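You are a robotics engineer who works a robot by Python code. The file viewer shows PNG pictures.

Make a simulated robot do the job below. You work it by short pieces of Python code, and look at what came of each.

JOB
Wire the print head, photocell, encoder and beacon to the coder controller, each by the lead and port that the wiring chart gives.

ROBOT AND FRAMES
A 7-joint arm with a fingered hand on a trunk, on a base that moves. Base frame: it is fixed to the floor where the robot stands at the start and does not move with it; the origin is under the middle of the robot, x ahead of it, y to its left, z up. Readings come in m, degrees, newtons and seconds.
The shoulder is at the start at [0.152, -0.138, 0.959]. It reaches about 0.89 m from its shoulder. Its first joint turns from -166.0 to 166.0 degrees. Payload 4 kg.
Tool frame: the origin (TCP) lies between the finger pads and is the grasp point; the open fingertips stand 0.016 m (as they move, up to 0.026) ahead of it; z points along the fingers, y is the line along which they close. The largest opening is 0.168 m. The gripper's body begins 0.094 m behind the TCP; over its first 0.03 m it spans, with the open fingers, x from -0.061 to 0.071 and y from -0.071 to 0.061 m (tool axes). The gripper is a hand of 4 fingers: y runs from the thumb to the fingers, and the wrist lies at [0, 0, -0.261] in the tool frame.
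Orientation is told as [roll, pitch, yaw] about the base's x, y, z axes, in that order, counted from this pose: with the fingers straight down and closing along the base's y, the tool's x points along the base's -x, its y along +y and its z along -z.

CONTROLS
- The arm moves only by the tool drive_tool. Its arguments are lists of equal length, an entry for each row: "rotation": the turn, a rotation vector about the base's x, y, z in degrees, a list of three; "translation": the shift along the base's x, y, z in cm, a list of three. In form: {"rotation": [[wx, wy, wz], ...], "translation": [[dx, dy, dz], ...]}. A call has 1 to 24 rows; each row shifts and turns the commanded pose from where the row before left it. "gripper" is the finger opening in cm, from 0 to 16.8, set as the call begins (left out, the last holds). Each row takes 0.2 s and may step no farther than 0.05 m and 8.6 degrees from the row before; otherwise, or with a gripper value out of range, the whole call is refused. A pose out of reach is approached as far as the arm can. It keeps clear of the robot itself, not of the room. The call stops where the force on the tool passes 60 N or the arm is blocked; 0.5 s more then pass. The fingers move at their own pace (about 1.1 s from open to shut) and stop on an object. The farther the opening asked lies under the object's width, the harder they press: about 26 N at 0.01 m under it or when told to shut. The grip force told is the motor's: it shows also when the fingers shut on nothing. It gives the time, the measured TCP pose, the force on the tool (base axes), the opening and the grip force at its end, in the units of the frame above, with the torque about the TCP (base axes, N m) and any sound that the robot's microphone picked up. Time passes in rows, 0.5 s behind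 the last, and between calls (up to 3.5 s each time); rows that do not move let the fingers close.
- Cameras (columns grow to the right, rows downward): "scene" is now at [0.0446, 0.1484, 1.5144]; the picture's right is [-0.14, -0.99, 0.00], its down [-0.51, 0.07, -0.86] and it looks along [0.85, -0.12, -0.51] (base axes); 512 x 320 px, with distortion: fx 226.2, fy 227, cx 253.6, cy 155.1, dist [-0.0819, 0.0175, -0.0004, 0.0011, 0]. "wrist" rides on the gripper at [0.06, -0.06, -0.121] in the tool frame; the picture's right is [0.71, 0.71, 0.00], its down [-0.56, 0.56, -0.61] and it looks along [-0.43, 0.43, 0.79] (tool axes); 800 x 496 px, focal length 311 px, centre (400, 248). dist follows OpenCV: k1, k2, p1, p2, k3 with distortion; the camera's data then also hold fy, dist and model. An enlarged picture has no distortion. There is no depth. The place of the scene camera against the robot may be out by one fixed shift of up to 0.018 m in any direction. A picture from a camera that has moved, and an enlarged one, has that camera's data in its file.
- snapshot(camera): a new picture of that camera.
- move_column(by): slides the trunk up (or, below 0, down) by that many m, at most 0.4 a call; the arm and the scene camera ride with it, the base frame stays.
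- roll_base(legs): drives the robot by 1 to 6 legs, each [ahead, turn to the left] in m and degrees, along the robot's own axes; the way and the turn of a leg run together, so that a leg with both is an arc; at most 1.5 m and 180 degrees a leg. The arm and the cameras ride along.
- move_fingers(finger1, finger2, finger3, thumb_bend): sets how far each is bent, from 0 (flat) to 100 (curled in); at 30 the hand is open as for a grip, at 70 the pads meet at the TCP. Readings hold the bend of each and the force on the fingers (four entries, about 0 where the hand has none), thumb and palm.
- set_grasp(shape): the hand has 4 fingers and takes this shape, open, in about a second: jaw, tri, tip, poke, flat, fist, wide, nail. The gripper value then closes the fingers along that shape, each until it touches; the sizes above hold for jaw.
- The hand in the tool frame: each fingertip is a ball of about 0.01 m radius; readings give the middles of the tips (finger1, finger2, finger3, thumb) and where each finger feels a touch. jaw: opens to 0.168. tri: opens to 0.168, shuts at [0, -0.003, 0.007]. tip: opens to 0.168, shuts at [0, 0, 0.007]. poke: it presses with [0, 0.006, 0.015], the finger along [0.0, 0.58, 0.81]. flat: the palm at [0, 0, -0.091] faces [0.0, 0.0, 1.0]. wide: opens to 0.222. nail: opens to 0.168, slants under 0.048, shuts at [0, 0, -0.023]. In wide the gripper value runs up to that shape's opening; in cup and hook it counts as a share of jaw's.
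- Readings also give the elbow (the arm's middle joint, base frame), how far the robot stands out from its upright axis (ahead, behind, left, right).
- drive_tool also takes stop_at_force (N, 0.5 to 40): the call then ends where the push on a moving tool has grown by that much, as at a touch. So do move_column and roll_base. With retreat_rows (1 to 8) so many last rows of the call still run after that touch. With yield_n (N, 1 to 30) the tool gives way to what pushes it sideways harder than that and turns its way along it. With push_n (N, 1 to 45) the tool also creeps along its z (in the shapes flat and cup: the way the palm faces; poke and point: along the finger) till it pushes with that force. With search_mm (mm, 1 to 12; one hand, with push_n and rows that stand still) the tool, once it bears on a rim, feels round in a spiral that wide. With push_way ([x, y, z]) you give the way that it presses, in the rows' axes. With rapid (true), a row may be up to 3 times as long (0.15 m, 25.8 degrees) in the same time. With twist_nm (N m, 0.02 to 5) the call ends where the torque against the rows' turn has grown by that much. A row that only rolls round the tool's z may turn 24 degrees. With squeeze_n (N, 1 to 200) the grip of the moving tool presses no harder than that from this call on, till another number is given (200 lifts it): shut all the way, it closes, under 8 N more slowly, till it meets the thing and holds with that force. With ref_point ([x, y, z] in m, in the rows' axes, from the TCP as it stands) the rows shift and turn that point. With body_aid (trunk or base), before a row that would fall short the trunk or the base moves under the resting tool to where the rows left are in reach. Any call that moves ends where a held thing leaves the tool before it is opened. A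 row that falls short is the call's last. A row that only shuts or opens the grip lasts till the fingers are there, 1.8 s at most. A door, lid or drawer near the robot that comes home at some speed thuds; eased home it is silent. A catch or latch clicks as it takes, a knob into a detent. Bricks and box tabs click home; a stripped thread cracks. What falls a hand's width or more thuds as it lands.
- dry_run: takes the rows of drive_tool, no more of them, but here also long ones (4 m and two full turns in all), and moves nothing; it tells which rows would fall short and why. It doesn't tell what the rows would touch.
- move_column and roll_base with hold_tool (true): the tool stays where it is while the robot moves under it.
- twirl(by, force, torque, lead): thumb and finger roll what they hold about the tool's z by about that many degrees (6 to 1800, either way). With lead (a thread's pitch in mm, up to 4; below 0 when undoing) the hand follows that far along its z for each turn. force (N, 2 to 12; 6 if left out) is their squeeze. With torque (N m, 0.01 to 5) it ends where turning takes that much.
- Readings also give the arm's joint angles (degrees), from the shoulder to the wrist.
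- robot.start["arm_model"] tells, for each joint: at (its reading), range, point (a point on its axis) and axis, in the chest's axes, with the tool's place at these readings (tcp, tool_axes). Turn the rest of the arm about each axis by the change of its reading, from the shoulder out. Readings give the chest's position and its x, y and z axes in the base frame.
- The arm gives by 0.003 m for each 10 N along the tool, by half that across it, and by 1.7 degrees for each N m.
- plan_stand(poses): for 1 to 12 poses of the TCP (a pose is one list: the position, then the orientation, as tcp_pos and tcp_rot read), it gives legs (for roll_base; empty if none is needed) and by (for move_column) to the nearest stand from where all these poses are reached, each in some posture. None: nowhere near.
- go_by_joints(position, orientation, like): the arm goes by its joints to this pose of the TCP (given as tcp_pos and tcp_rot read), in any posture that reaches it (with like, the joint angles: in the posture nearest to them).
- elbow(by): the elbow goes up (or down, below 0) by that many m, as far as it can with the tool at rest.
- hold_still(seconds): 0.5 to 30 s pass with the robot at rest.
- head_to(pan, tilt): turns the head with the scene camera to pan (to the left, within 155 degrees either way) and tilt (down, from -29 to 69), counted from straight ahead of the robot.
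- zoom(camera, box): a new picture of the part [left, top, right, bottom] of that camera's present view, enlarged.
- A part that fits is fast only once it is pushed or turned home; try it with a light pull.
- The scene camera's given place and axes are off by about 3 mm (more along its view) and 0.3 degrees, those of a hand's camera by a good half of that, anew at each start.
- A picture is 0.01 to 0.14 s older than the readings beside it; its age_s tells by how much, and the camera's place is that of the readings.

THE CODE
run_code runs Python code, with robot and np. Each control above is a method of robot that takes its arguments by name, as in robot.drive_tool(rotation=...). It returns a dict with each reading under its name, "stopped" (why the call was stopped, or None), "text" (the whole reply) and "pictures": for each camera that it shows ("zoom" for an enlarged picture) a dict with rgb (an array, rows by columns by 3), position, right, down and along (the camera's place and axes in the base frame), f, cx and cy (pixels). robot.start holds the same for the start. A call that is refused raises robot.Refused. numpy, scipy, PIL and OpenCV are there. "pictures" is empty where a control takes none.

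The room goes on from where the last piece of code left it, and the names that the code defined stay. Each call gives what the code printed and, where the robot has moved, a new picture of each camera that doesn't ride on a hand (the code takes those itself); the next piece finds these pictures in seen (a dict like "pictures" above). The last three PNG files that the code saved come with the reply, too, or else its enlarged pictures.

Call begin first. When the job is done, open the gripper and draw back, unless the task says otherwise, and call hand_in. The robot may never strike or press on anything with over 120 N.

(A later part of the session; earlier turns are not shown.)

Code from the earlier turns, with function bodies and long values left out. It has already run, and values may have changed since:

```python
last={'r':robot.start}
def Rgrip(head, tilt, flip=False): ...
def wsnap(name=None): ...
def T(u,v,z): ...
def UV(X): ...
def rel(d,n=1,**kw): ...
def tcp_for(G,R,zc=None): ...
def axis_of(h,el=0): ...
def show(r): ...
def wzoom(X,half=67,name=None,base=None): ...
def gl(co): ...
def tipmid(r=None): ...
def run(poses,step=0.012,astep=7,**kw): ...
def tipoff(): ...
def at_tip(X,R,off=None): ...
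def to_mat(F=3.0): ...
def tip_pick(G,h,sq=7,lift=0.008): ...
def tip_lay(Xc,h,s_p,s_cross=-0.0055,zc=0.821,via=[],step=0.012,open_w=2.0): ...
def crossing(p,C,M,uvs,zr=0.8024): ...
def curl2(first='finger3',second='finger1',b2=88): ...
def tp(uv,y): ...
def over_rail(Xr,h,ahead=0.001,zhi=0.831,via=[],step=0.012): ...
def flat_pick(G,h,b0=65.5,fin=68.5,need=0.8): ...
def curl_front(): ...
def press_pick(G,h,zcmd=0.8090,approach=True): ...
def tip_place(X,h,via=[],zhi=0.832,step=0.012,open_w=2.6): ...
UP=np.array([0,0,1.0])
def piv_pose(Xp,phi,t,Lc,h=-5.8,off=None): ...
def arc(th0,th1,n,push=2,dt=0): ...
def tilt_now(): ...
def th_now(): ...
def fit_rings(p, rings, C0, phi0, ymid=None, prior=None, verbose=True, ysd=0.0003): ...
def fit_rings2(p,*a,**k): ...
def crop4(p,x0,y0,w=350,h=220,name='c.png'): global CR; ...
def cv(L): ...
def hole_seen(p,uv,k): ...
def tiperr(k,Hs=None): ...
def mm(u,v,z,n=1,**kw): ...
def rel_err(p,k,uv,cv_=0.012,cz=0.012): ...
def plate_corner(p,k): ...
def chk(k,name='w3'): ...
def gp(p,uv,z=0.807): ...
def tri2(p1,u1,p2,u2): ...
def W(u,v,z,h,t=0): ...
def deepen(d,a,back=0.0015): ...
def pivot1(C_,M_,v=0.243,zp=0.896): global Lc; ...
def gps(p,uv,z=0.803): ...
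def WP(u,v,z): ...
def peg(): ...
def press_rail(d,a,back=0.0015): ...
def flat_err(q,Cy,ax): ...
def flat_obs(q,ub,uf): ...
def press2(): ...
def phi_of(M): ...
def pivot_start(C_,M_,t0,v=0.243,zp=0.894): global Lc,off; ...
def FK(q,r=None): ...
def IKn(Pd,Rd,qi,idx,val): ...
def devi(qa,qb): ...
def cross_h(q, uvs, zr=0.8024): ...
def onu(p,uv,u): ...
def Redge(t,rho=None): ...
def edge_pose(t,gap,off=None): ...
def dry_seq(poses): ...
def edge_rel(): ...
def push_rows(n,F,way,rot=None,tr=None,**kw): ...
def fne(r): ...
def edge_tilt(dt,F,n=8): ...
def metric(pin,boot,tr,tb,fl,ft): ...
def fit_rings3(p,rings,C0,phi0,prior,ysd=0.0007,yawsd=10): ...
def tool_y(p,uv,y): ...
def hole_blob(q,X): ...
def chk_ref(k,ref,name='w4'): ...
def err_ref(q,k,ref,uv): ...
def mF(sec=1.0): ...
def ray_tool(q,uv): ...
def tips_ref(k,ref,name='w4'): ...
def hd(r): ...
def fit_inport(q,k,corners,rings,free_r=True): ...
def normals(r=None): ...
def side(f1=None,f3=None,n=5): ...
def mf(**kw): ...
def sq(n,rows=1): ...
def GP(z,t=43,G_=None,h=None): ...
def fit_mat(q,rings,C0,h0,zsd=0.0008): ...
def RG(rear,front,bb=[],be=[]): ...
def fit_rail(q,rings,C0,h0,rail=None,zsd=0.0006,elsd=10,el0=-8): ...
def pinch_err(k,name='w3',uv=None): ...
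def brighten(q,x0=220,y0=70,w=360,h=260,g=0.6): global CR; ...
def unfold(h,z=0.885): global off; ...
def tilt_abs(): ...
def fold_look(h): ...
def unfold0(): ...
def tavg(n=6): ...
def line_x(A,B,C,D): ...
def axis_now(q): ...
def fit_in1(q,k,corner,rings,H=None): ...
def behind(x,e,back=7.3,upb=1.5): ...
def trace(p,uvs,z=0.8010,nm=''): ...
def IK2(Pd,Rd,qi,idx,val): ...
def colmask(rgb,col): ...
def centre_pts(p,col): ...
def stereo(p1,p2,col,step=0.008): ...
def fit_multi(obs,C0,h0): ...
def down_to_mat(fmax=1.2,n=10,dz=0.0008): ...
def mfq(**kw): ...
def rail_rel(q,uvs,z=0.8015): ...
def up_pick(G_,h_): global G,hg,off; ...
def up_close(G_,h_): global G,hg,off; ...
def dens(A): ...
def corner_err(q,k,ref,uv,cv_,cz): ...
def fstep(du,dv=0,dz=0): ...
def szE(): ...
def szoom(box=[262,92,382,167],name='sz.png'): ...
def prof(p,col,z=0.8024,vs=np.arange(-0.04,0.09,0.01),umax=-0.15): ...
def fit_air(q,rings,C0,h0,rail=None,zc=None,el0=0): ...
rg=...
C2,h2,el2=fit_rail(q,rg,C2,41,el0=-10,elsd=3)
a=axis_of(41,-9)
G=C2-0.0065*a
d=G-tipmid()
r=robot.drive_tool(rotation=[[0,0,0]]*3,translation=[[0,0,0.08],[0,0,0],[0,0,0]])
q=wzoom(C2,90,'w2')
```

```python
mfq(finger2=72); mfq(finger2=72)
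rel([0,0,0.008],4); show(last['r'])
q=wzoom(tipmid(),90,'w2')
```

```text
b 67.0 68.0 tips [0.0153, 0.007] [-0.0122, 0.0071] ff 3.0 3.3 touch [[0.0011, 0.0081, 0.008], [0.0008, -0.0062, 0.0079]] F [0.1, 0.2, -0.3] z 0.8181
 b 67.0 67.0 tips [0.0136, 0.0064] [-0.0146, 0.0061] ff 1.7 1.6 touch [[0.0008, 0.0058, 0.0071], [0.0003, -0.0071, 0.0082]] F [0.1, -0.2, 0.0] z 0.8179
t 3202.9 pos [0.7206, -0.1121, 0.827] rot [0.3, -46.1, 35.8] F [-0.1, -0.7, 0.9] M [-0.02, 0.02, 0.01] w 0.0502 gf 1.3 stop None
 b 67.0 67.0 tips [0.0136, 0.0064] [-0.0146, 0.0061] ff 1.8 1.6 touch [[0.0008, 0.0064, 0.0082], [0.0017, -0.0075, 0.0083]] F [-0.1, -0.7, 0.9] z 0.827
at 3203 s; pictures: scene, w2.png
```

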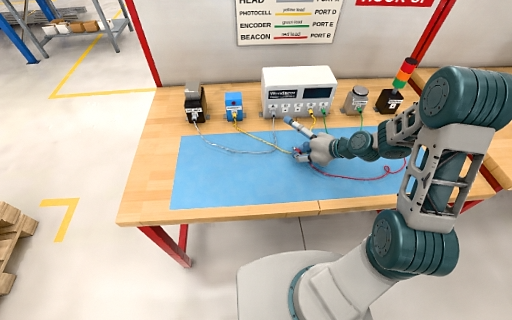

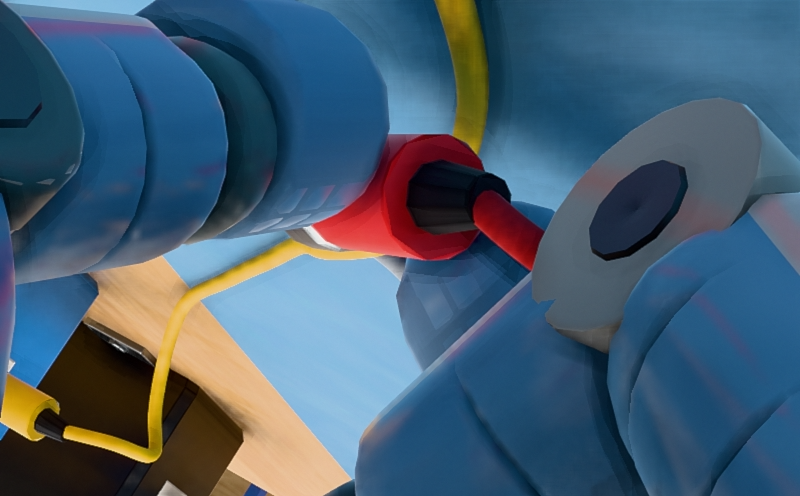

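```python
sq(9); mfq(finger2=72); 
if min(last['r']['finger forces'][1],last['r']['finger forces'][4])<3: mfq(finger2=72)
rel([0,0,0.01],3); show(last['r'])
```

```text
b 68.0 68.0 tips [0.0132, 0.0069] [-0.0152, 0.0081] ff 3.5 3.5 touch [[0.0004, 0.0061, 0.0085], [0.0013, -0.0075, 0.0087]] F [-0.9, 0.3, -0.1] z 0.8268
t 3205.9 pos [0.7202, -0.1122, 0.8367] rot [0.3, -46.1, 35.7] F [0.8, -0.4, -0.3] M [-0.01, 0.0, 0.01] w 0.0504 gf 3.4 stop None
 b 67.0 68.0 tips [0.0156, 0.0072] [-0.0138, 0.0073] ff 3.6 3.4 touch [[0.001, 0.0072, 0.0084], [0.0008, -0.0062, 0.0083]] F [0.8, -0.4, -0.3] z 0.8367
at 3206 s; pictures: scene
```

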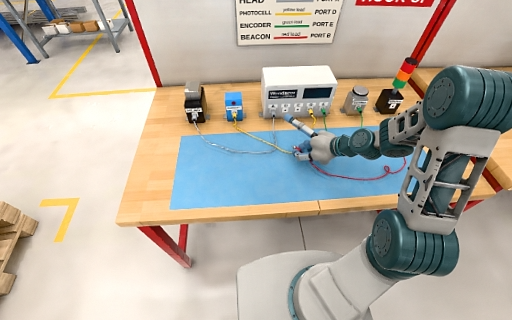

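```python
side(f3=62,n=14); show(last['r'])
last['r']=robot.hold_still(seconds=0.5)
q=wzoom(tipmid(),67,'w2'); brighten(q,220,90,360,260)
```

```text
[100.0, 72.0, 62.0, 68.0] [[-0.0229, 0.0001, -0.0531], [0.0, 0.0073, 0.0032], [-0.0282, 0.0004, 0.0076], [-0.0009, -0.0141, 0.0073]] [0.0, 0.0, 0.1, 0.0, 0.1, 0.0] None
 b 72.0 68.0 tips [0.0073, 0.0032] [-0.0141, 0.0073] ff 0.0 0.1 touch [] F [-0.1, -0.5, -0.1] z 0.8368
at 3217 s; pictures: scene, w2.png, c.png
```

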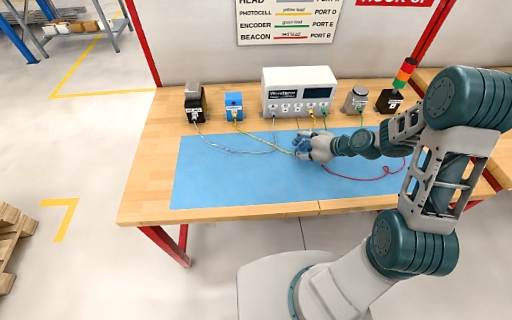

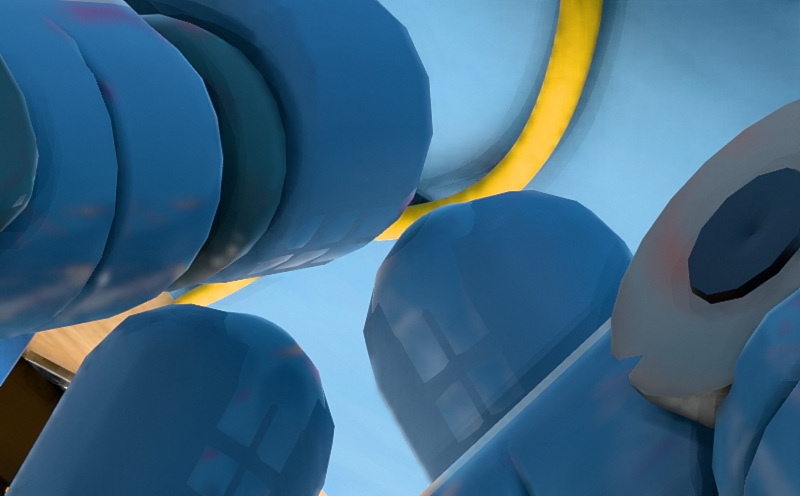

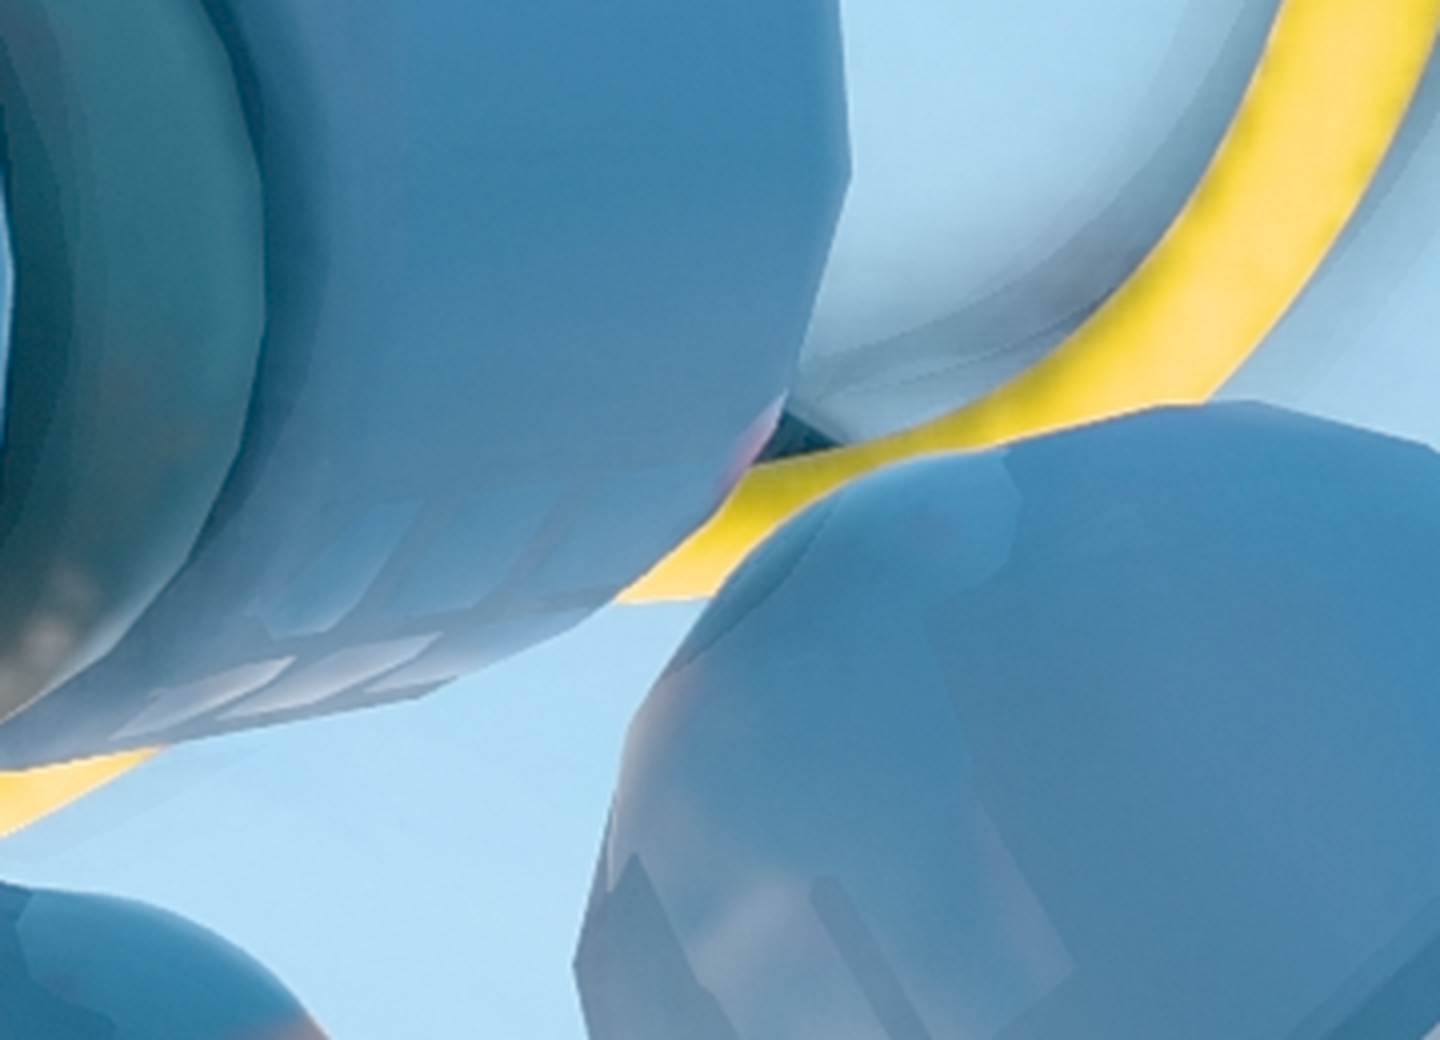

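```python
w=wsnap('w'); sz=szoom([260,110,400,198])
```

```text
at 3218 s; pictures: w.png, sz.png
```

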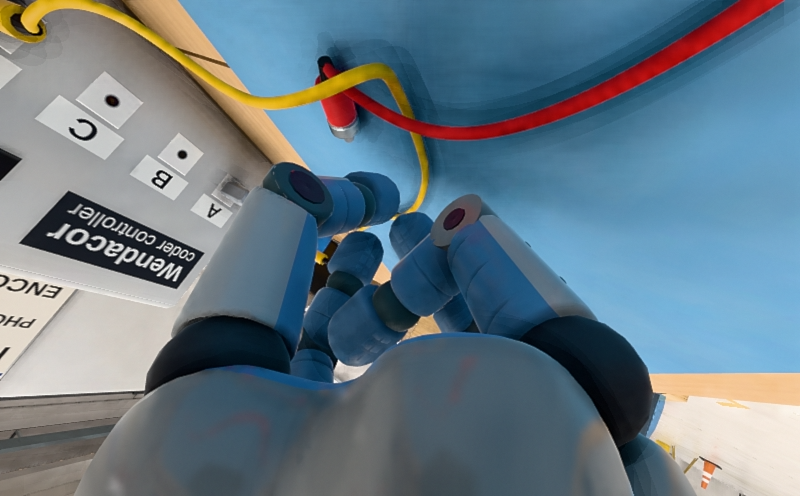

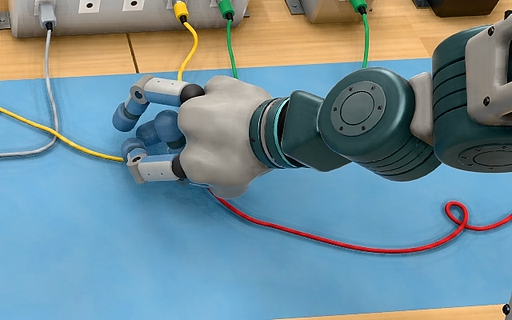

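```python
print(UV(gp(w,(326,66),0.807)),UV(gp(w,(347,130),0.807)))
sq(200); mf(finger2=58,thumb_bend=58); off=np.array([0,0,0.007])
run([W(-0.20,0.03,0.86,30,40),W(-0.21,0.02,0.88,15,20),W(-0.21,0.02,0.89,0,0)],step=0.012,astep=5); print(last['r']['joint angles'])
side(f3=10); unfold0()
last['r']=robot.hold_still(seconds=0.5); w=wsnap('w')
```

```text
[-0.15830148 -0.02507946  0.807     ] [-0.15129944  0.01333901  0.807     ]
[100.0, 60.0, 62.0, 57.0] [0.0, 0.0301, 0.0059] [-0.0002, -0.037, 0.0067] [0.0, 0.1, 0.0, 0.0, 0.0, 0.0] None F [-0.5, -0.5, 0.1]
[42.5, -51.4, 11.0, 113.3, -0.1, 56.1, -85.6]
[100.0, 57.0, 10.0, 57.0] [[-0.0229, 0.0001, -0.0531], [0.0002, 0.0357, 0.0066], [-0.1189, 0.0003, -0.0094], [-0.0002, -0.037, 0.0067]] [0.1, 0.0, 0.1, 0.1, 0.0, 0.1] None
[100.0, 57.0, 10.0, 57.0] [0.0002, 0.0357, 0.0066] [-0.0002, -0.037, 0.0067] [0.0, 0.0, 0.1, 0.0, 0.0, 0.1] None F [0.3, 0.7, 0.4]
[10.0, 57.0, 10.0, 57.0] [[0.1179, 0.0001, -0.0083], [0.0002, 0.0357, 0.0066], [-0.1189, 0.0003, -0.0094], [-0.0002, -0.037, 0.0067]] [0.1, 0.0, 0.0, 0.0, 0.0, 0.1] None
[5.0, 65.0, 4.0, 65.0] [0.0, 0.3, -0.1] [42.6, -51.5, 11.0, 113.4, -0.1, 55.9, -85.7]
at 3238 s; pictures: scene, w.png
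```

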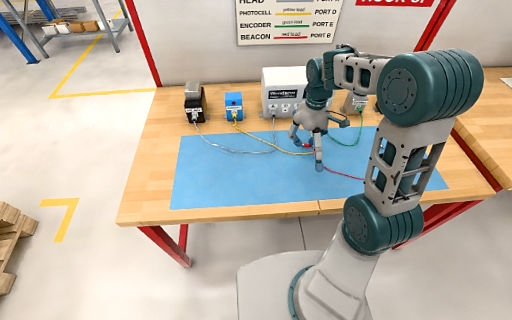

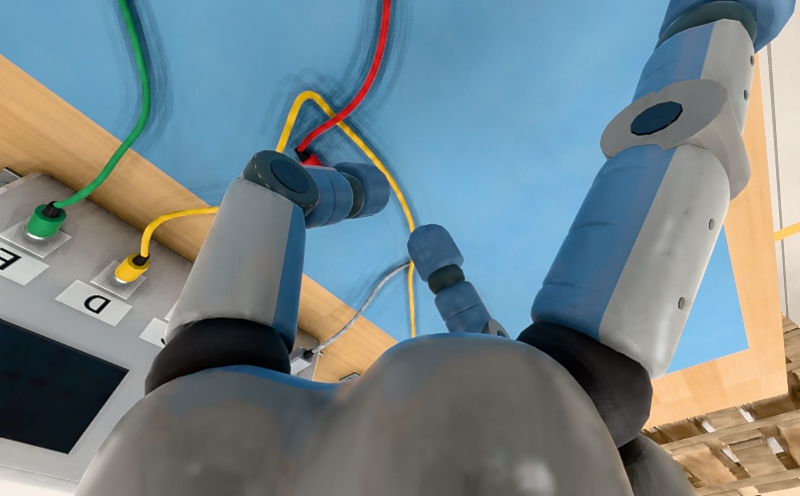

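```python
r=robot.drive_tool(rotation=[[0,0,0]]*2,translation=[[0,0,0]]*2,gripper=2.0); last['r']=r; off=tipoff()
run([W(-0.19,0.01,0.89,45),W(-0.152,0.012,0.88,72),W(-0.152,0.012,0.845,72)],step=0.015); print(last['r']['joint angles'])
last['r']=robot.hold_still(seconds=0.5); w=wsnap('w'); q=wzoom(T(-0.154,-0.003,0.807),80,'w2')
```

```text
[47.5, -54.6, 28.5, 97.1, -0.3, 54.5, -159.4]
at 3242 s; pictures: scene, w.png, w2.png
```

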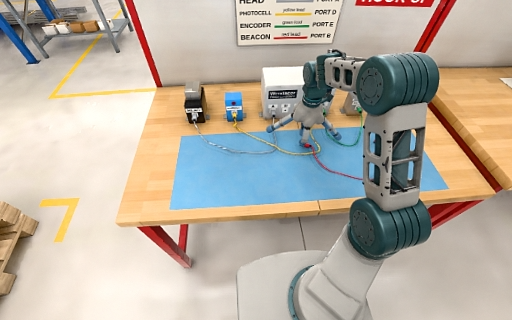

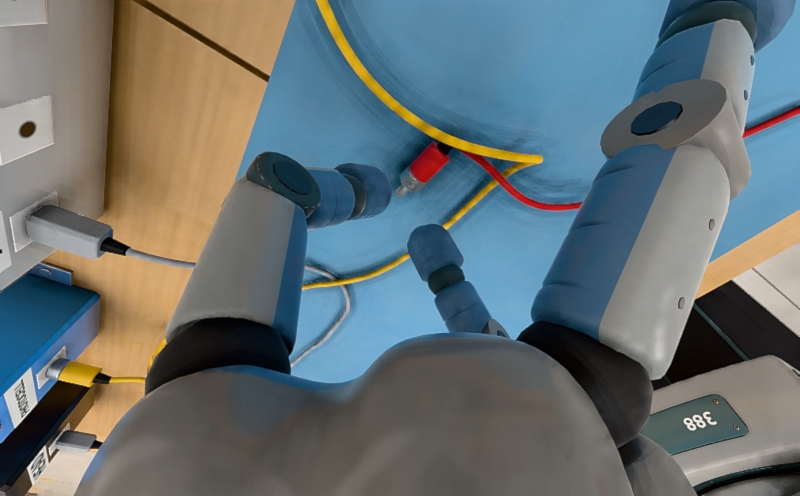

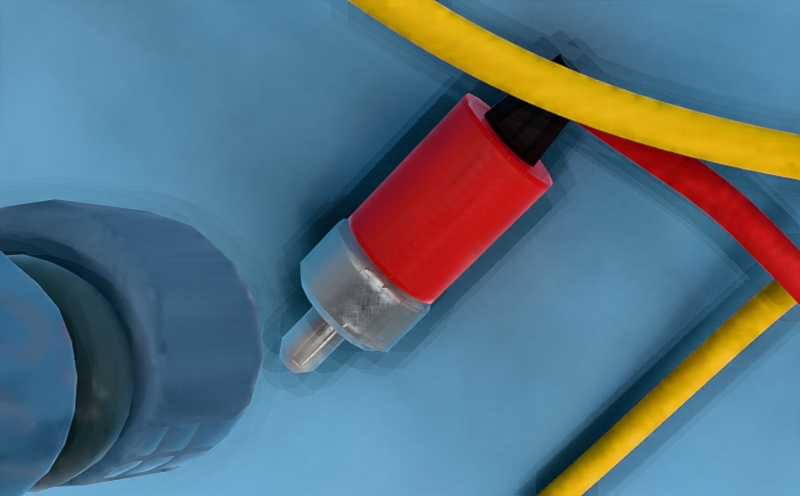

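```python
C,h=fit_mat(q,RG([(468,95),(478,123),(505,156),(535,179),(551,184),(548,170)],[(349,219),(362,252),(392,283),(429,303)],[(485,115),(503,142),(530,163)],[]),T(-0.154,-0.003,0.807),72)
a=axis_of(h); G=C-0.004*a
dry_seq([(tcp_for(G,Rgrip(h,0),0.835),Rgrip(h,0)),(tcp_for(G,Rgrip(h,0),0.81),Rgrip(h,0))])
```

```text
rms 2.0 [ 0.7568 -0.1527  0.8063] head 75.7 el 0.1
tips at s 20.8 lat -4.2 z 0.8473
every row is in reach
fingertips at the last pose, as now bent (base frame): [[0.725, -0.277, 0.832], [0.736, -0.152, 0.812], [0.785, -0.037, 0.832], [0.774, -0.162, 0.812]]
at 3242 s; pictures: scene
```

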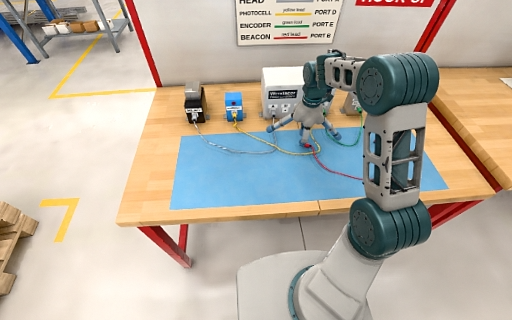

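```python
ok=tip_pick(G,h,4); print(ok,last['r']['joint angles'])
w=wsnap('w'); q=wzoom(tipmid(),80,'w2')
```

```text
t 3244.5 pos [0.7583, -0.1559, 0.8241] rot [-0.3, -0.2, 76.0] F [-0.3, -0.8, 0.6] M [-0.03, 0.02, 0.02] w 0.0199 gf 0.1 stop None
t 3246.7 pos [0.7563, -0.1561, 0.8173] rot [-0.3, -0.2, 76.0] F [-0.6, 1.1, 0.3] M [-0.01, -0.02, 0.0] w 0.0199 gf 0.0 stop stopped in row 8: the force on the tool changed by as much as was asked; the commanded pose now lies on the row's line, as far along as the tool got
tips [ 0.7557 -0.156   0.8107] err [0.6 0.2]
 b 68.0 69.0 tips [0.0133, 0.0076] [-0.013, 0.0073] ff 5.3 5.7 touch [[-0.0004, 0.0072, 0.0101], [-0.0001, -0.0052, 0.0103]] F [0.8, -0.7, 2.8] z 0.8176
[ 0.75668108 -0.15552352  0.81015129]
t 3249.3 pos [0.7562, -0.1552, 0.8248] rot [-0.2, -0.2, 76.1] F [1.2, -0.1, -0.5] M [0.04, 0.01, 0.01] w 0.0065 gf 4.5 stop None
 b 67.0 69.0 tips [0.0156, 0.0071] [-0.013, 0.0073] ff 4.0 4.0 touch [[0.0003, 0.0072, 0.0089], [-0.0009, -0.0063, 0.0088]] F [1.2, -0.1, -0.5] z 0.8248
True [50.1, -55.0, 30.4, 100.3, -0.1, 48.9, -165.7]
at 3249 s; pictures: scene, w.png, w2.png
```

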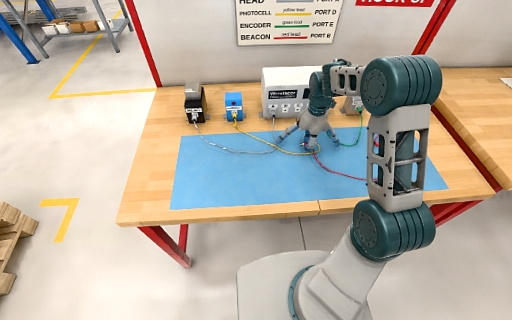

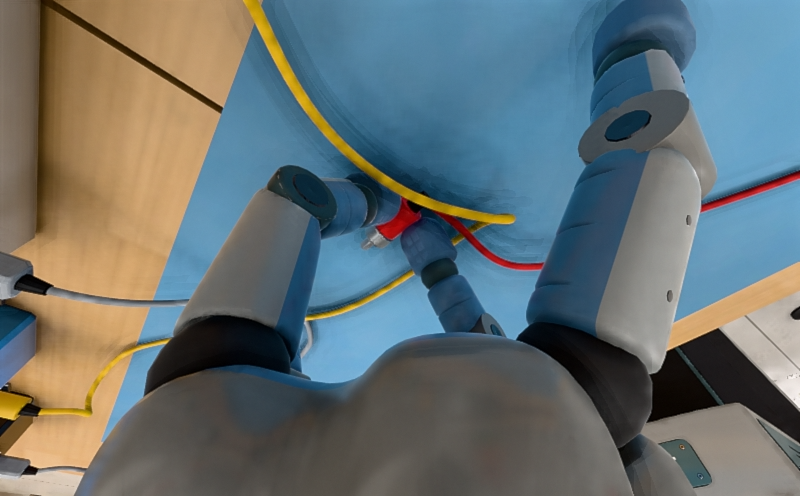

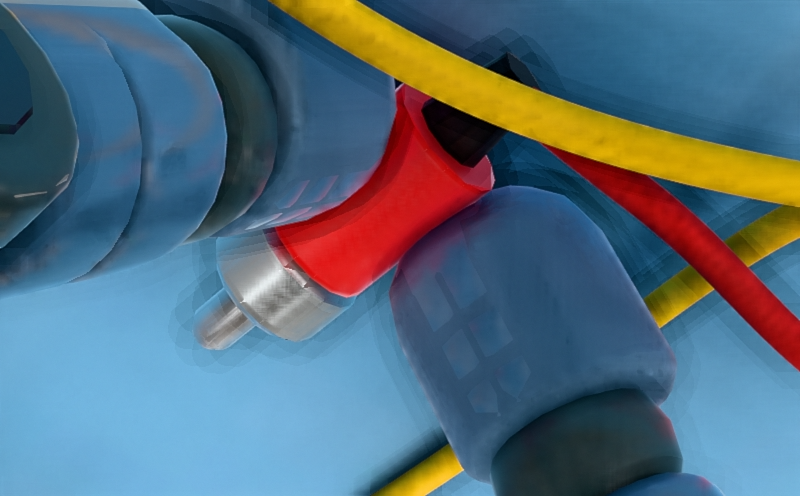

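```python
off=tipoff()
run([W(-0.155,0.02,0.824,70),W(-0.175,0.04,0.829,50),W(-0.21,0.04,0.829,30),W(-0.235,0.02,0.829,30)],step=0.008,astep=6); show(last['r'])
last['r']=robot.hold_still(seconds=0.5); w=wsnap('w'); sz=szoom([270,110,450,222])
```

```text
b 67.0 69.0 tips [0.0156, 0.0071] [-0.013, 0.0073] ff 4.0 4.0 touch [[-0.0005, 0.0071, 0.009], [-0.0001, -0.0053, 0.0093]] F [0.1, 0.6, 1.2] z 0.8377
at 3256 s; pictures: scene, w.png, sz.png
```

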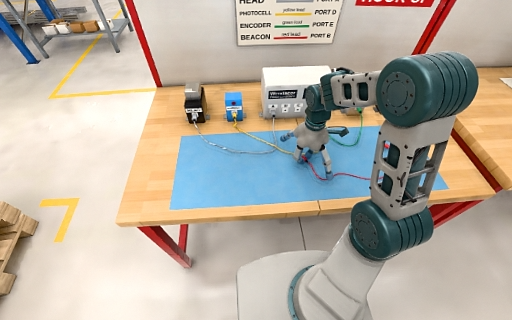

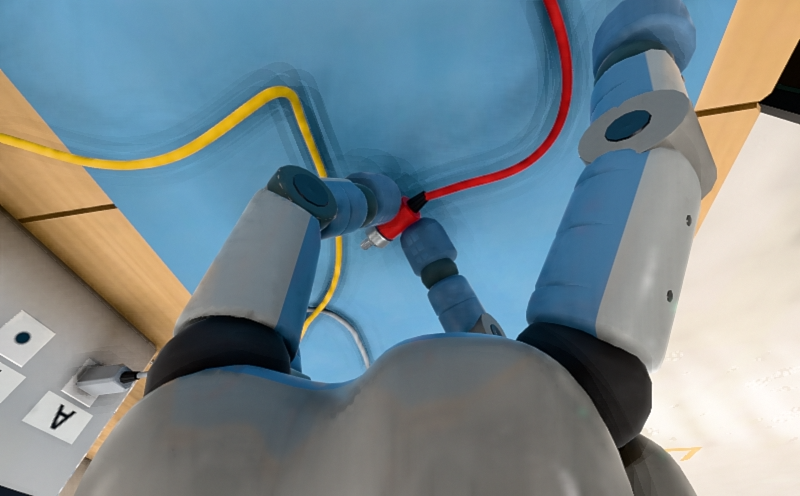

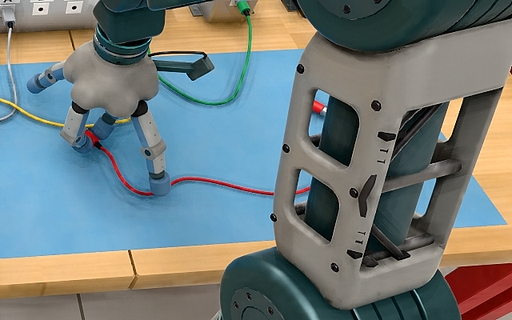

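```python
print((prof(w,'y')*1e3).round(1))
Xr=T(-0.1924,0.030,0.8024)
over_rail(Xr,40,ahead=-0.0035,zhi=0.829,step=0.008)
last['r']=robot.hold_still(seconds=0.5)
w=wsnap('w'); q=wzoom(tipmid(),90,'w2')
```

```text
[-178.8 -188.4 -193.6 -194.2 -194.6    nan    nan    nan    nan -188.8
 -185.6 -181.9 -177. ]
 b 67.0 69.0 tips [0.0156, 0.0071] [-0.013, 0.0073] ff 4.0 4.0 touch [[-0.0002, 0.0067, 0.0084], [-0.0003, -0.0062, 0.0098]] F [-0.1, -0.7, -0.1] z 0.8248
tips [ 0.7245 -0.1141  0.8176] aim [ 0.7235 -0.1132  0.8024]
at 3259 s; pictures: scene, w.png, w2.png
```

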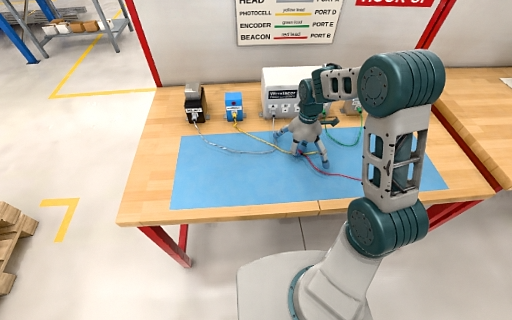

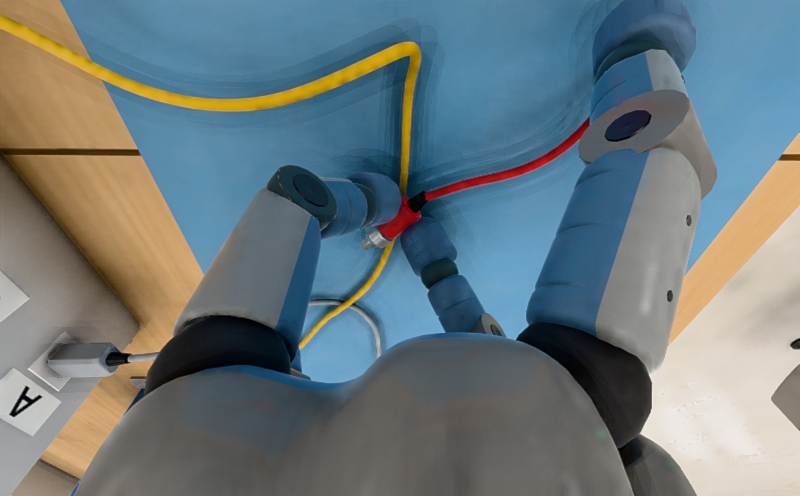

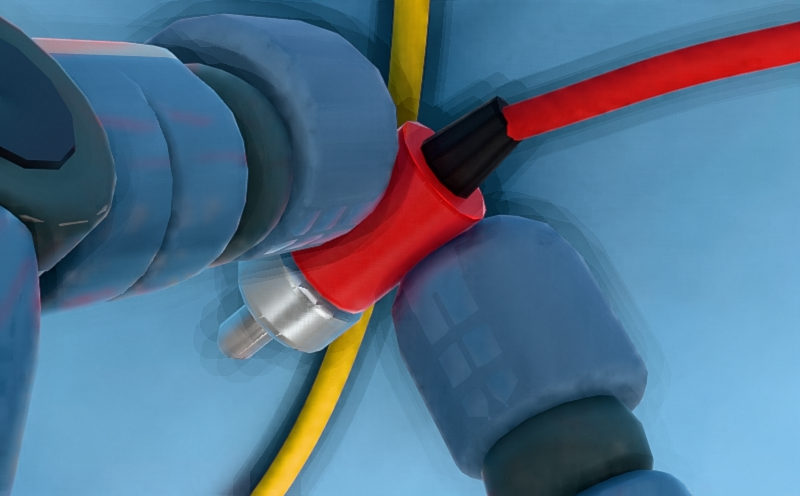

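```python
C,h,el=fit_air(q,RG([(402,125),(408,150),(430,183),(460,210),(481,218),(484,203),(425,124)],[(293,254),(305,278),(330,301),(357,313)],[(421,147),(437,177),(465,197)],[(497,97),(518,141)]),tipmid()-UP*0.004,40,rail=[(407,100),(353,325)])
```

```text
rms 2.5 [ 0.7258 -0.1111  0.812 ] head 39.9 el -2.1 tips s -2.9 lat -0.9 up 6.8
rail crosses at s -0.8 angle 33, axis z there 0.8120
at 3259 s; pictures: none, as the robot has not moved
```

```python
tm=tipmid(); off=tipoff(); Ru=Rgrip(37,0)
run([(at_tip(tm+UP*0.001,Ru,off),Ru)],step=0.004)
rel([0,0,-0.006],8,stop_at_force=0.9); show(last['r']); print(tipmid())
q=wzoom(tipmid(),90,'w1')
sq(200); mfq(finger2=67,thumb_bend=67.6); mfq(finger2=66,thumb_bend=66.4); mfq(finger2=64,thumb_bend=64.3)
q=wzoom(tipmid(),90,'w2')
```

```text
t 3261.6 pos [0.725, -0.1128, 0.8223] rot [0.0, -0.1, 37.2] F [-0.2, 0.0, 1.5] M [0.01, -0.01, -0.04] w 0.0073 gf 4.0 stop stopped in row 8: the force on the tool changed by as much as was asked; the commanded pose now lies on the row's line, as far along as the tool got
 b 67.0 68.0 tips [0.0156, 0.0071] [-0.0128, 0.0059] ff 4.9 4.6 touch [[0.0015, 0.0077, 0.0089], [0.0006, -0.0051, 0.008]] F [-0.2, 0.0, 1.5] z 0.8223
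[ 0.72400329 -0.11179892  0.81579966]
 b 67.0 67.0 tips [0.0161, 0.0077] [-0.0168, 0.0073] ff 0.0 0.1 touch [] F [0.3, -0.3, 0.6] z 0.822
 b 66.0 66.0 tips [0.0185, 0.0072] [-0.0184, 0.007] ff 0.0 0.1 touch [] F [0.0, 0.5, 0.1] z 0.822
 b 64.0 64.0 tips [0.0221, 0.0069] [-0.0217, 0.0067] ff 0.0 0.0 touch [] F [0.0, 0.1, -0.5] z 0.822
at 3265 s; pictures: scene, w1.png, w2.png
```

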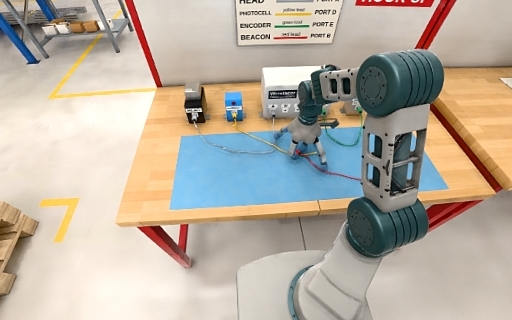

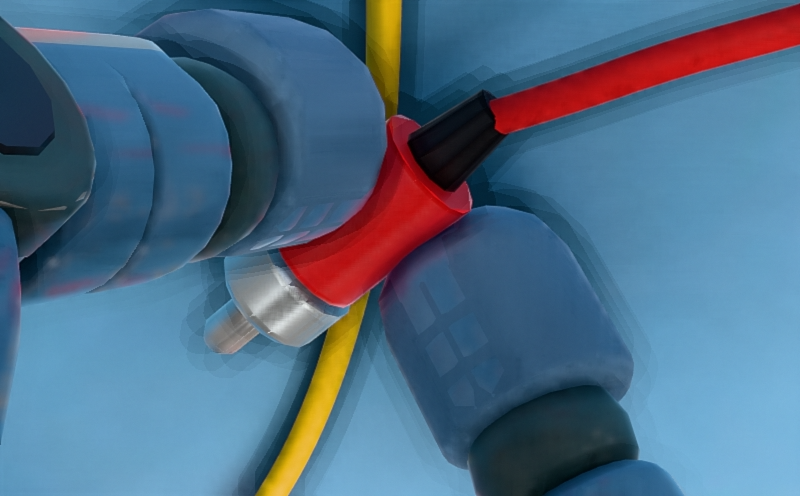

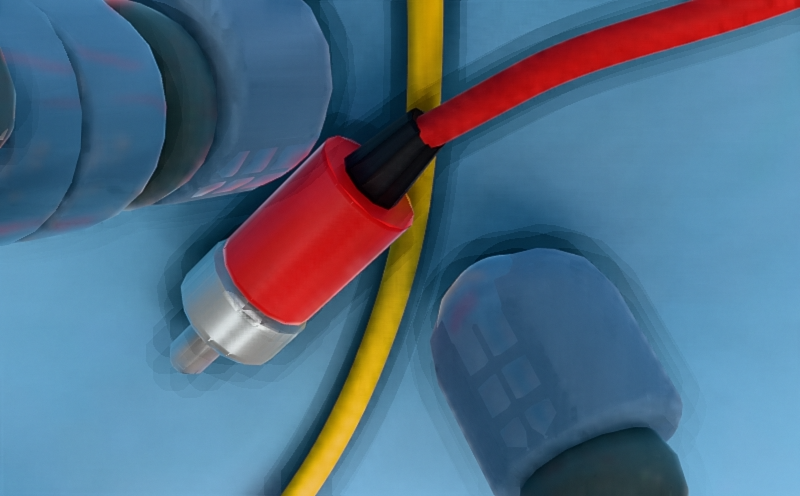

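```python
rg=RG([(328,140),(332,170),(356,203),(386,226),(409,228),(412,210),(355,142)],[(224,246),(238,285),(270,314),(303,323)],[(345,158),(360,188),(389,208)],[(413,111),(437,152)])
C,h,el=fit_rail(q,rg,C,39,rail=[(424,170),(398,270)])
```

```text
rms 2.7 [ 0.7354 -0.1069  0.8069] head 40.3 el -2.3
tips s -10.8 lat 1.4 up 8.2
rail crosses at s -22.7 angle 30, axis z there 0.8078
at 3265 s; pictures: none, as the robot has not moved
```

```python
rel([0,0,0.02],4)
r=robot.set_grasp(shape='tip'); last['r']=r
r=robot.drive_tool(rotation=[[0,0,0]]*6,translation=[[0,0,0]]*6,gripper=1.9,squeeze_n=4); last['r']=r; off=tipoff(); print(r['bend'],r['fingertips'])
last['r']=robot.hold_still(seconds=0.5)
w=wsnap('w'); q=wzoom(C,80,'w2')
```

```text
t 3266.7 pos [0.7244, -0.1137, 0.8423] rot [0.0, 0.0, 37.2] F [0.2, -0.3, 0.8] M [0.01, 0.03, -0.01] w 0.0934 gf 0.0 stop None
[5.0, 66.0, 4.0, 65.0] [[0.1244, 0.0005, -0.0121], [0.001, 0.0192, 0.0071], [-0.1239, -0.0005, -0.0128], [-0.0003, -0.0191, 0.0065]]
at 3272 s; pictures: scene, w.png, w2.png
```

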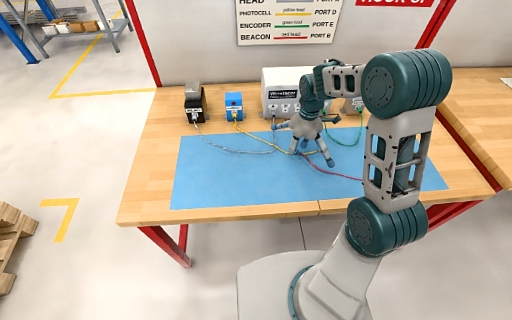

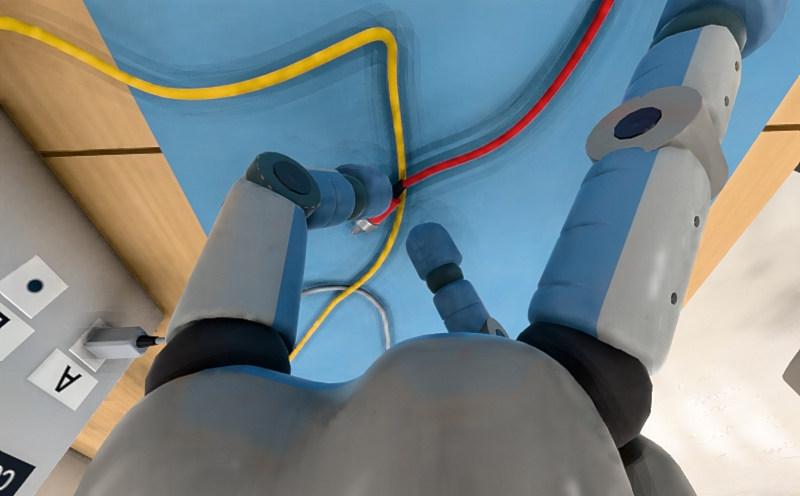

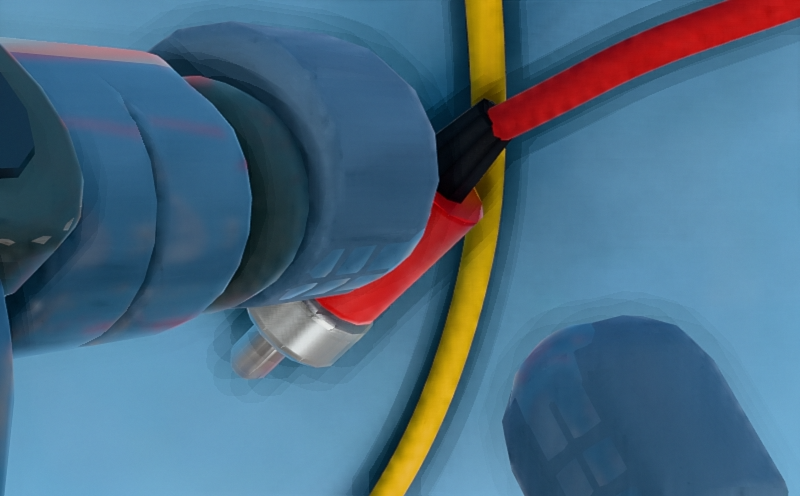

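```python
a=axis_of(h); G=C-0.004*a
ok=tip_pick(G,h,4); print(ok,last['r']['joint angles'])
q=wzoom(tipmid(),80,'w2')
```

```text
t 3273.8 pos [0.7339, -0.1095, 0.8224] rot [0.0, -0.1, 40.1] F [-0.2, -0.3, -0.1] M [0.01, 0.01, 0.01] w 0.0189 gf 0.0 stop None
t 3275.8 pos [0.7326, -0.1086, 0.8178] rot [0.0, -0.1, 40.1] F [-0.2, 0.2, -0.1] M [-0.01, 0.04, 0.01] w 0.0197 gf 0.2 stop stopped in row 8: the force on the tool changed by as much as was asked; the commanded pose now lies on the row's line, as far along as the tool got
tips [ 0.7332 -0.1084  0.8115] err [1.3 0.3]
 b 68.0 68.0 tips [0.0136, 0.0072] [-0.0141, 0.0073] ff 4.6 5.0 touch [[-0.0002, 0.0092, 0.0124], [0.0, -0.007, 0.0091]] F [-0.3, 1.1, 2.4] z 0.8182
[ 0.73275597 -0.1088797   0.81094975]
t 3278.7 pos [0.7332, -0.1084, 0.8244] rot [0.0, -0.1, 40.1] F [-0.3, 0.8, -0.3] M [0.03, 0.02, -0.02] w 0.0077 gf 3.8 stop None
 b 68.0 68.0 tips [0.0136, 0.0072] [-0.0133, 0.0071] ff 3.9 4.1 touch [[0.0002, 0.0072, 0.009], [-0.0007, -0.0058, 0.0093]] F [-0.3, 0.8, -0.3] z 0.8244
True [44.4, -55.1, 24.4, 110.2, 0.0, 45.3, -124.0]
at 3279 s; pictures: scene, w2.png
```

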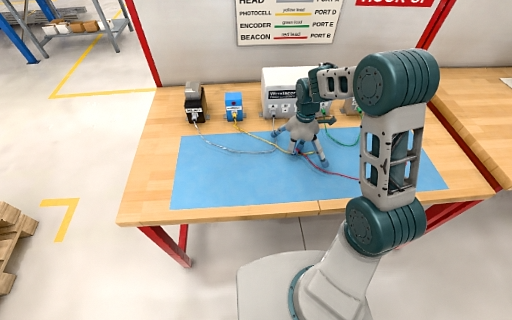

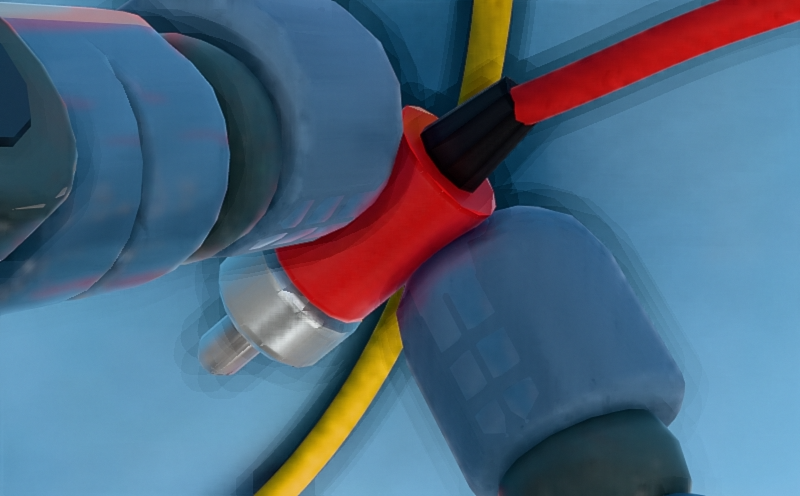

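```python
off=tipoff()
run([W(-0.187,0.034,0.826,38),W(-0.275,-0.025,0.824,30)],step=0.008,astep=6); show(last['r'])
w0=wsnap('w0')
run([W(-0.215,0.018,0.824,37)],step=0.006,astep=6); show(last['r'])
last['r']=robot.hold_still(seconds=0.5); w=wsnap('w'); sz=szoom([270,110,450,222]); print((prof(w,'y')*1e3).round(1))
```

```text
b 68.0 68.0 tips [0.0136, 0.0072] [-0.0133, 0.0071] ff 3.8 3.9 touch [[0.0004, 0.0069, 0.0087], [0.0001, -0.0058, 0.0098]] F [0.6, -0.3, 1.0] z 0.8309
 b 68.0 68.0 tips [0.0136, 0.0072] [-0.0133, 0.0071] ff 3.7 3.8 touch [[0.0, 0.0075, 0.0096], [0.0005, -0.0058, 0.0105]] F [0.1, 0.8, 0.0] z 0.831
[-172.2 -191.6 -192.5 -193.9 -194.8    nan    nan    nan    nan    nan
 -186.4 -182.1 -176.6]
at 3286 s; pictures: scene, w0.png, w.png, sz.png
```

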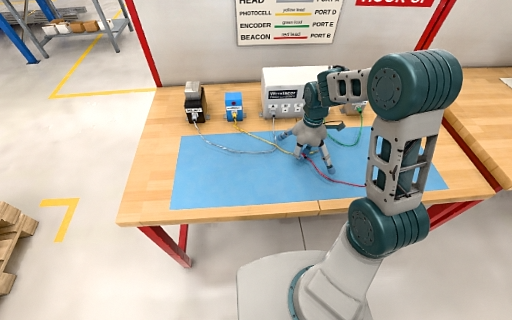

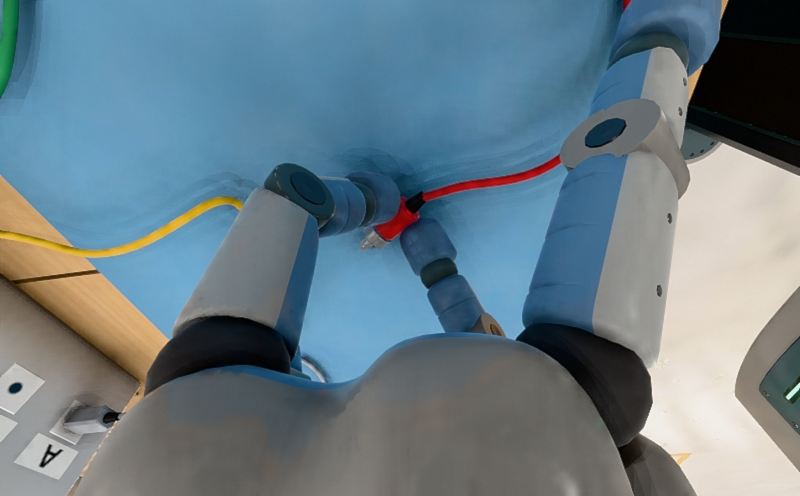

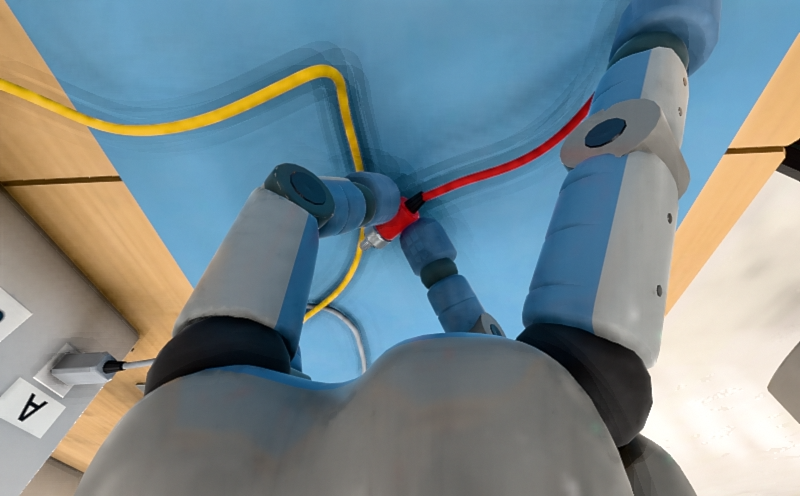

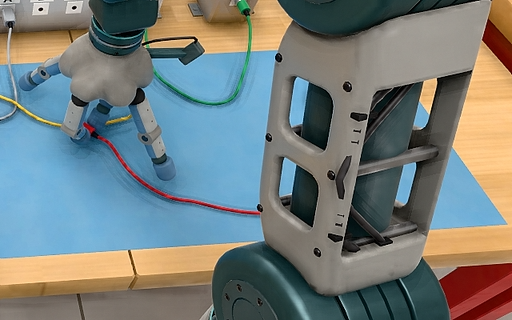

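```python
Xr=T(-0.1942,0.025,0.8024)
over_rail(Xr,37,ahead=-0.003,zhi=0.824,step=0.005)
last['r']=robot.hold_still(seconds=0.5)
q=wzoom(tipmid(),90,'w2')
```

```text
b 68.0 68.0 tips [0.0136, 0.0072] [-0.0133, 0.0071] ff 4.0 3.8 touch [[-0.0001, 0.0074, 0.0098], [0.0003, -0.0058, 0.0094]] F [0.8, -0.2, -0.2] z 0.8278
tips [ 0.7227 -0.1172  0.8206] aim [ 0.7215 -0.1176  0.8024]
at 3288 s; pictures: scene, w2.png
```

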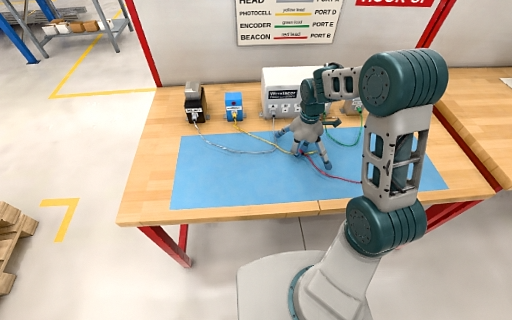

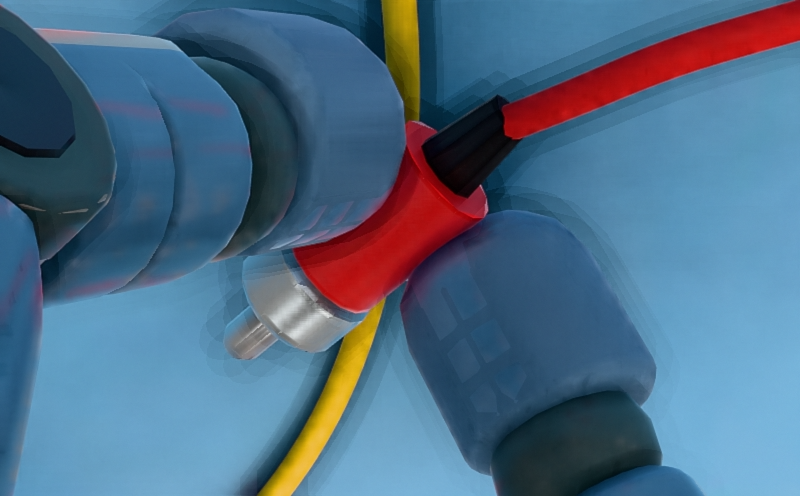

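```python
C,h,el=fit_air(q,RG([(405,125),(411,150),(433,183),(462,210),(483,218),(487,203),(428,124)],[(296,250),(308,277),(333,301),(361,312)],[(423,147),(439,177),(467,197)],[(499,97),(519,141)]),tipmid()-UP*0.004,37,rail=[(406,100),(368,325)])
```

```text
rms 2.6 [ 0.7239 -0.1139  0.8141] head 37.4 el -2.3 tips s -3.8 lat -1.8 up 6.9
rail crosses at s -1.1 angle 36, axis z there 0.8141
at 3288 s; pictures: none, as the robot has not moved
```

```python
rel([0,0,-0.008],10,stop_at_force=0.9); show(last['r']); print(tipmid())
q=wzoom(tipmid(),90,'w0')
r=robot.drive_tool(rotation=[[0,0,0]]*4,translation=[[0,0,0]]*4,squeeze_n=1); last['r']=r; show(r)
q=wzoom(tipmid(),90,'w1')
```

```text
t 3290.2 pos [0.7216, -0.1187, 0.8221] rot [0.1, -0.1, 37.3] F [-0.5, 0.9, 1.5] M [-0.02, -0.01, 0.01] w 0.0077 gf 4.4 stop stopped in row 9: the force on the tool changed by as much as was asked; the commanded pose now lies on the row's line, as far along as the tool got
 b 68.0 68.0 tips [0.0136, 0.0072] [-0.0133, 0.0071] ff 4.3 4.1 touch [[0.0007, 0.0066, 0.009], [0.0004, -0.0059, 0.0083]] F [-0.5, 0.9, 1.5] z 0.8221
[ 0.72167056 -0.11844199  0.81495063]
 b 67.0 68.0 tips [0.0146, 0.007] [-0.0133, 0.0071] ff 2.3 2.2 touch [[-0.0001, 0.0069, 0.0103], [0.0, -0.0066, 0.0088]] F [-0.3, 0.1, 0.8] z 0.8221
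at 3294 s; pictures: scene, w0.png, w1.png
```

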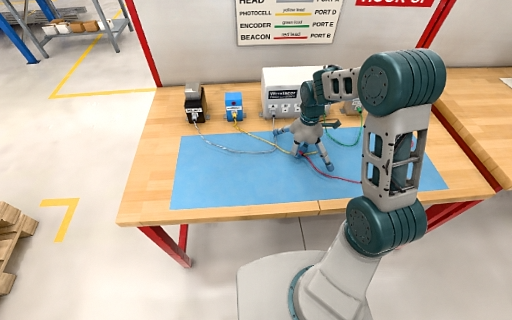

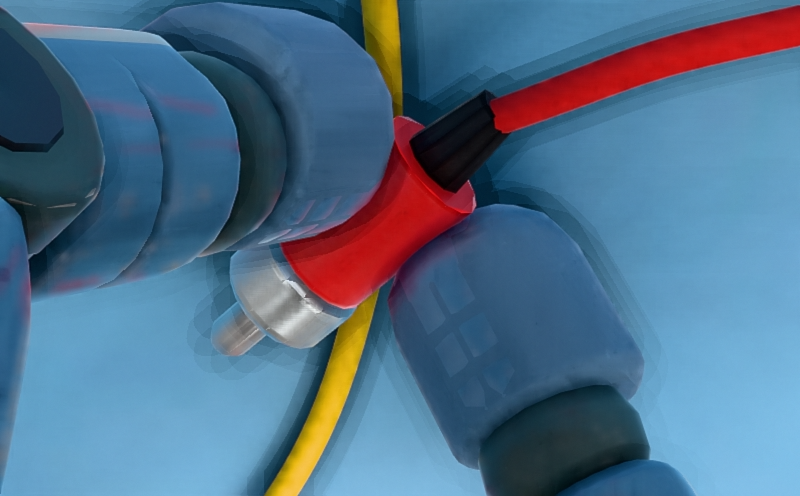

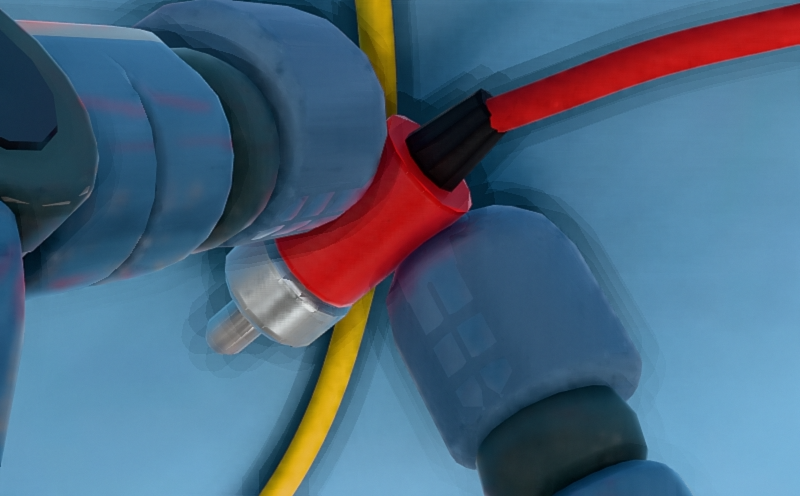

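```python
sq(200); mfq(finger2=67,thumb_bend=67.6); q0=wzoom(tipmid(),90,'w0')
last['r']=robot.hold_still(seconds=1.5)
q=wzoom(tipmid(),90,'w1')
```

```text
b 67.0 67.0 tips [0.0165, 0.0064] [-0.0161, 0.007] ff 0.0 0.0 touch [] F [0.2, -0.1, -0.3] z 0.8218
at 3298 s; pictures: scene, w0.png, w1.png
```

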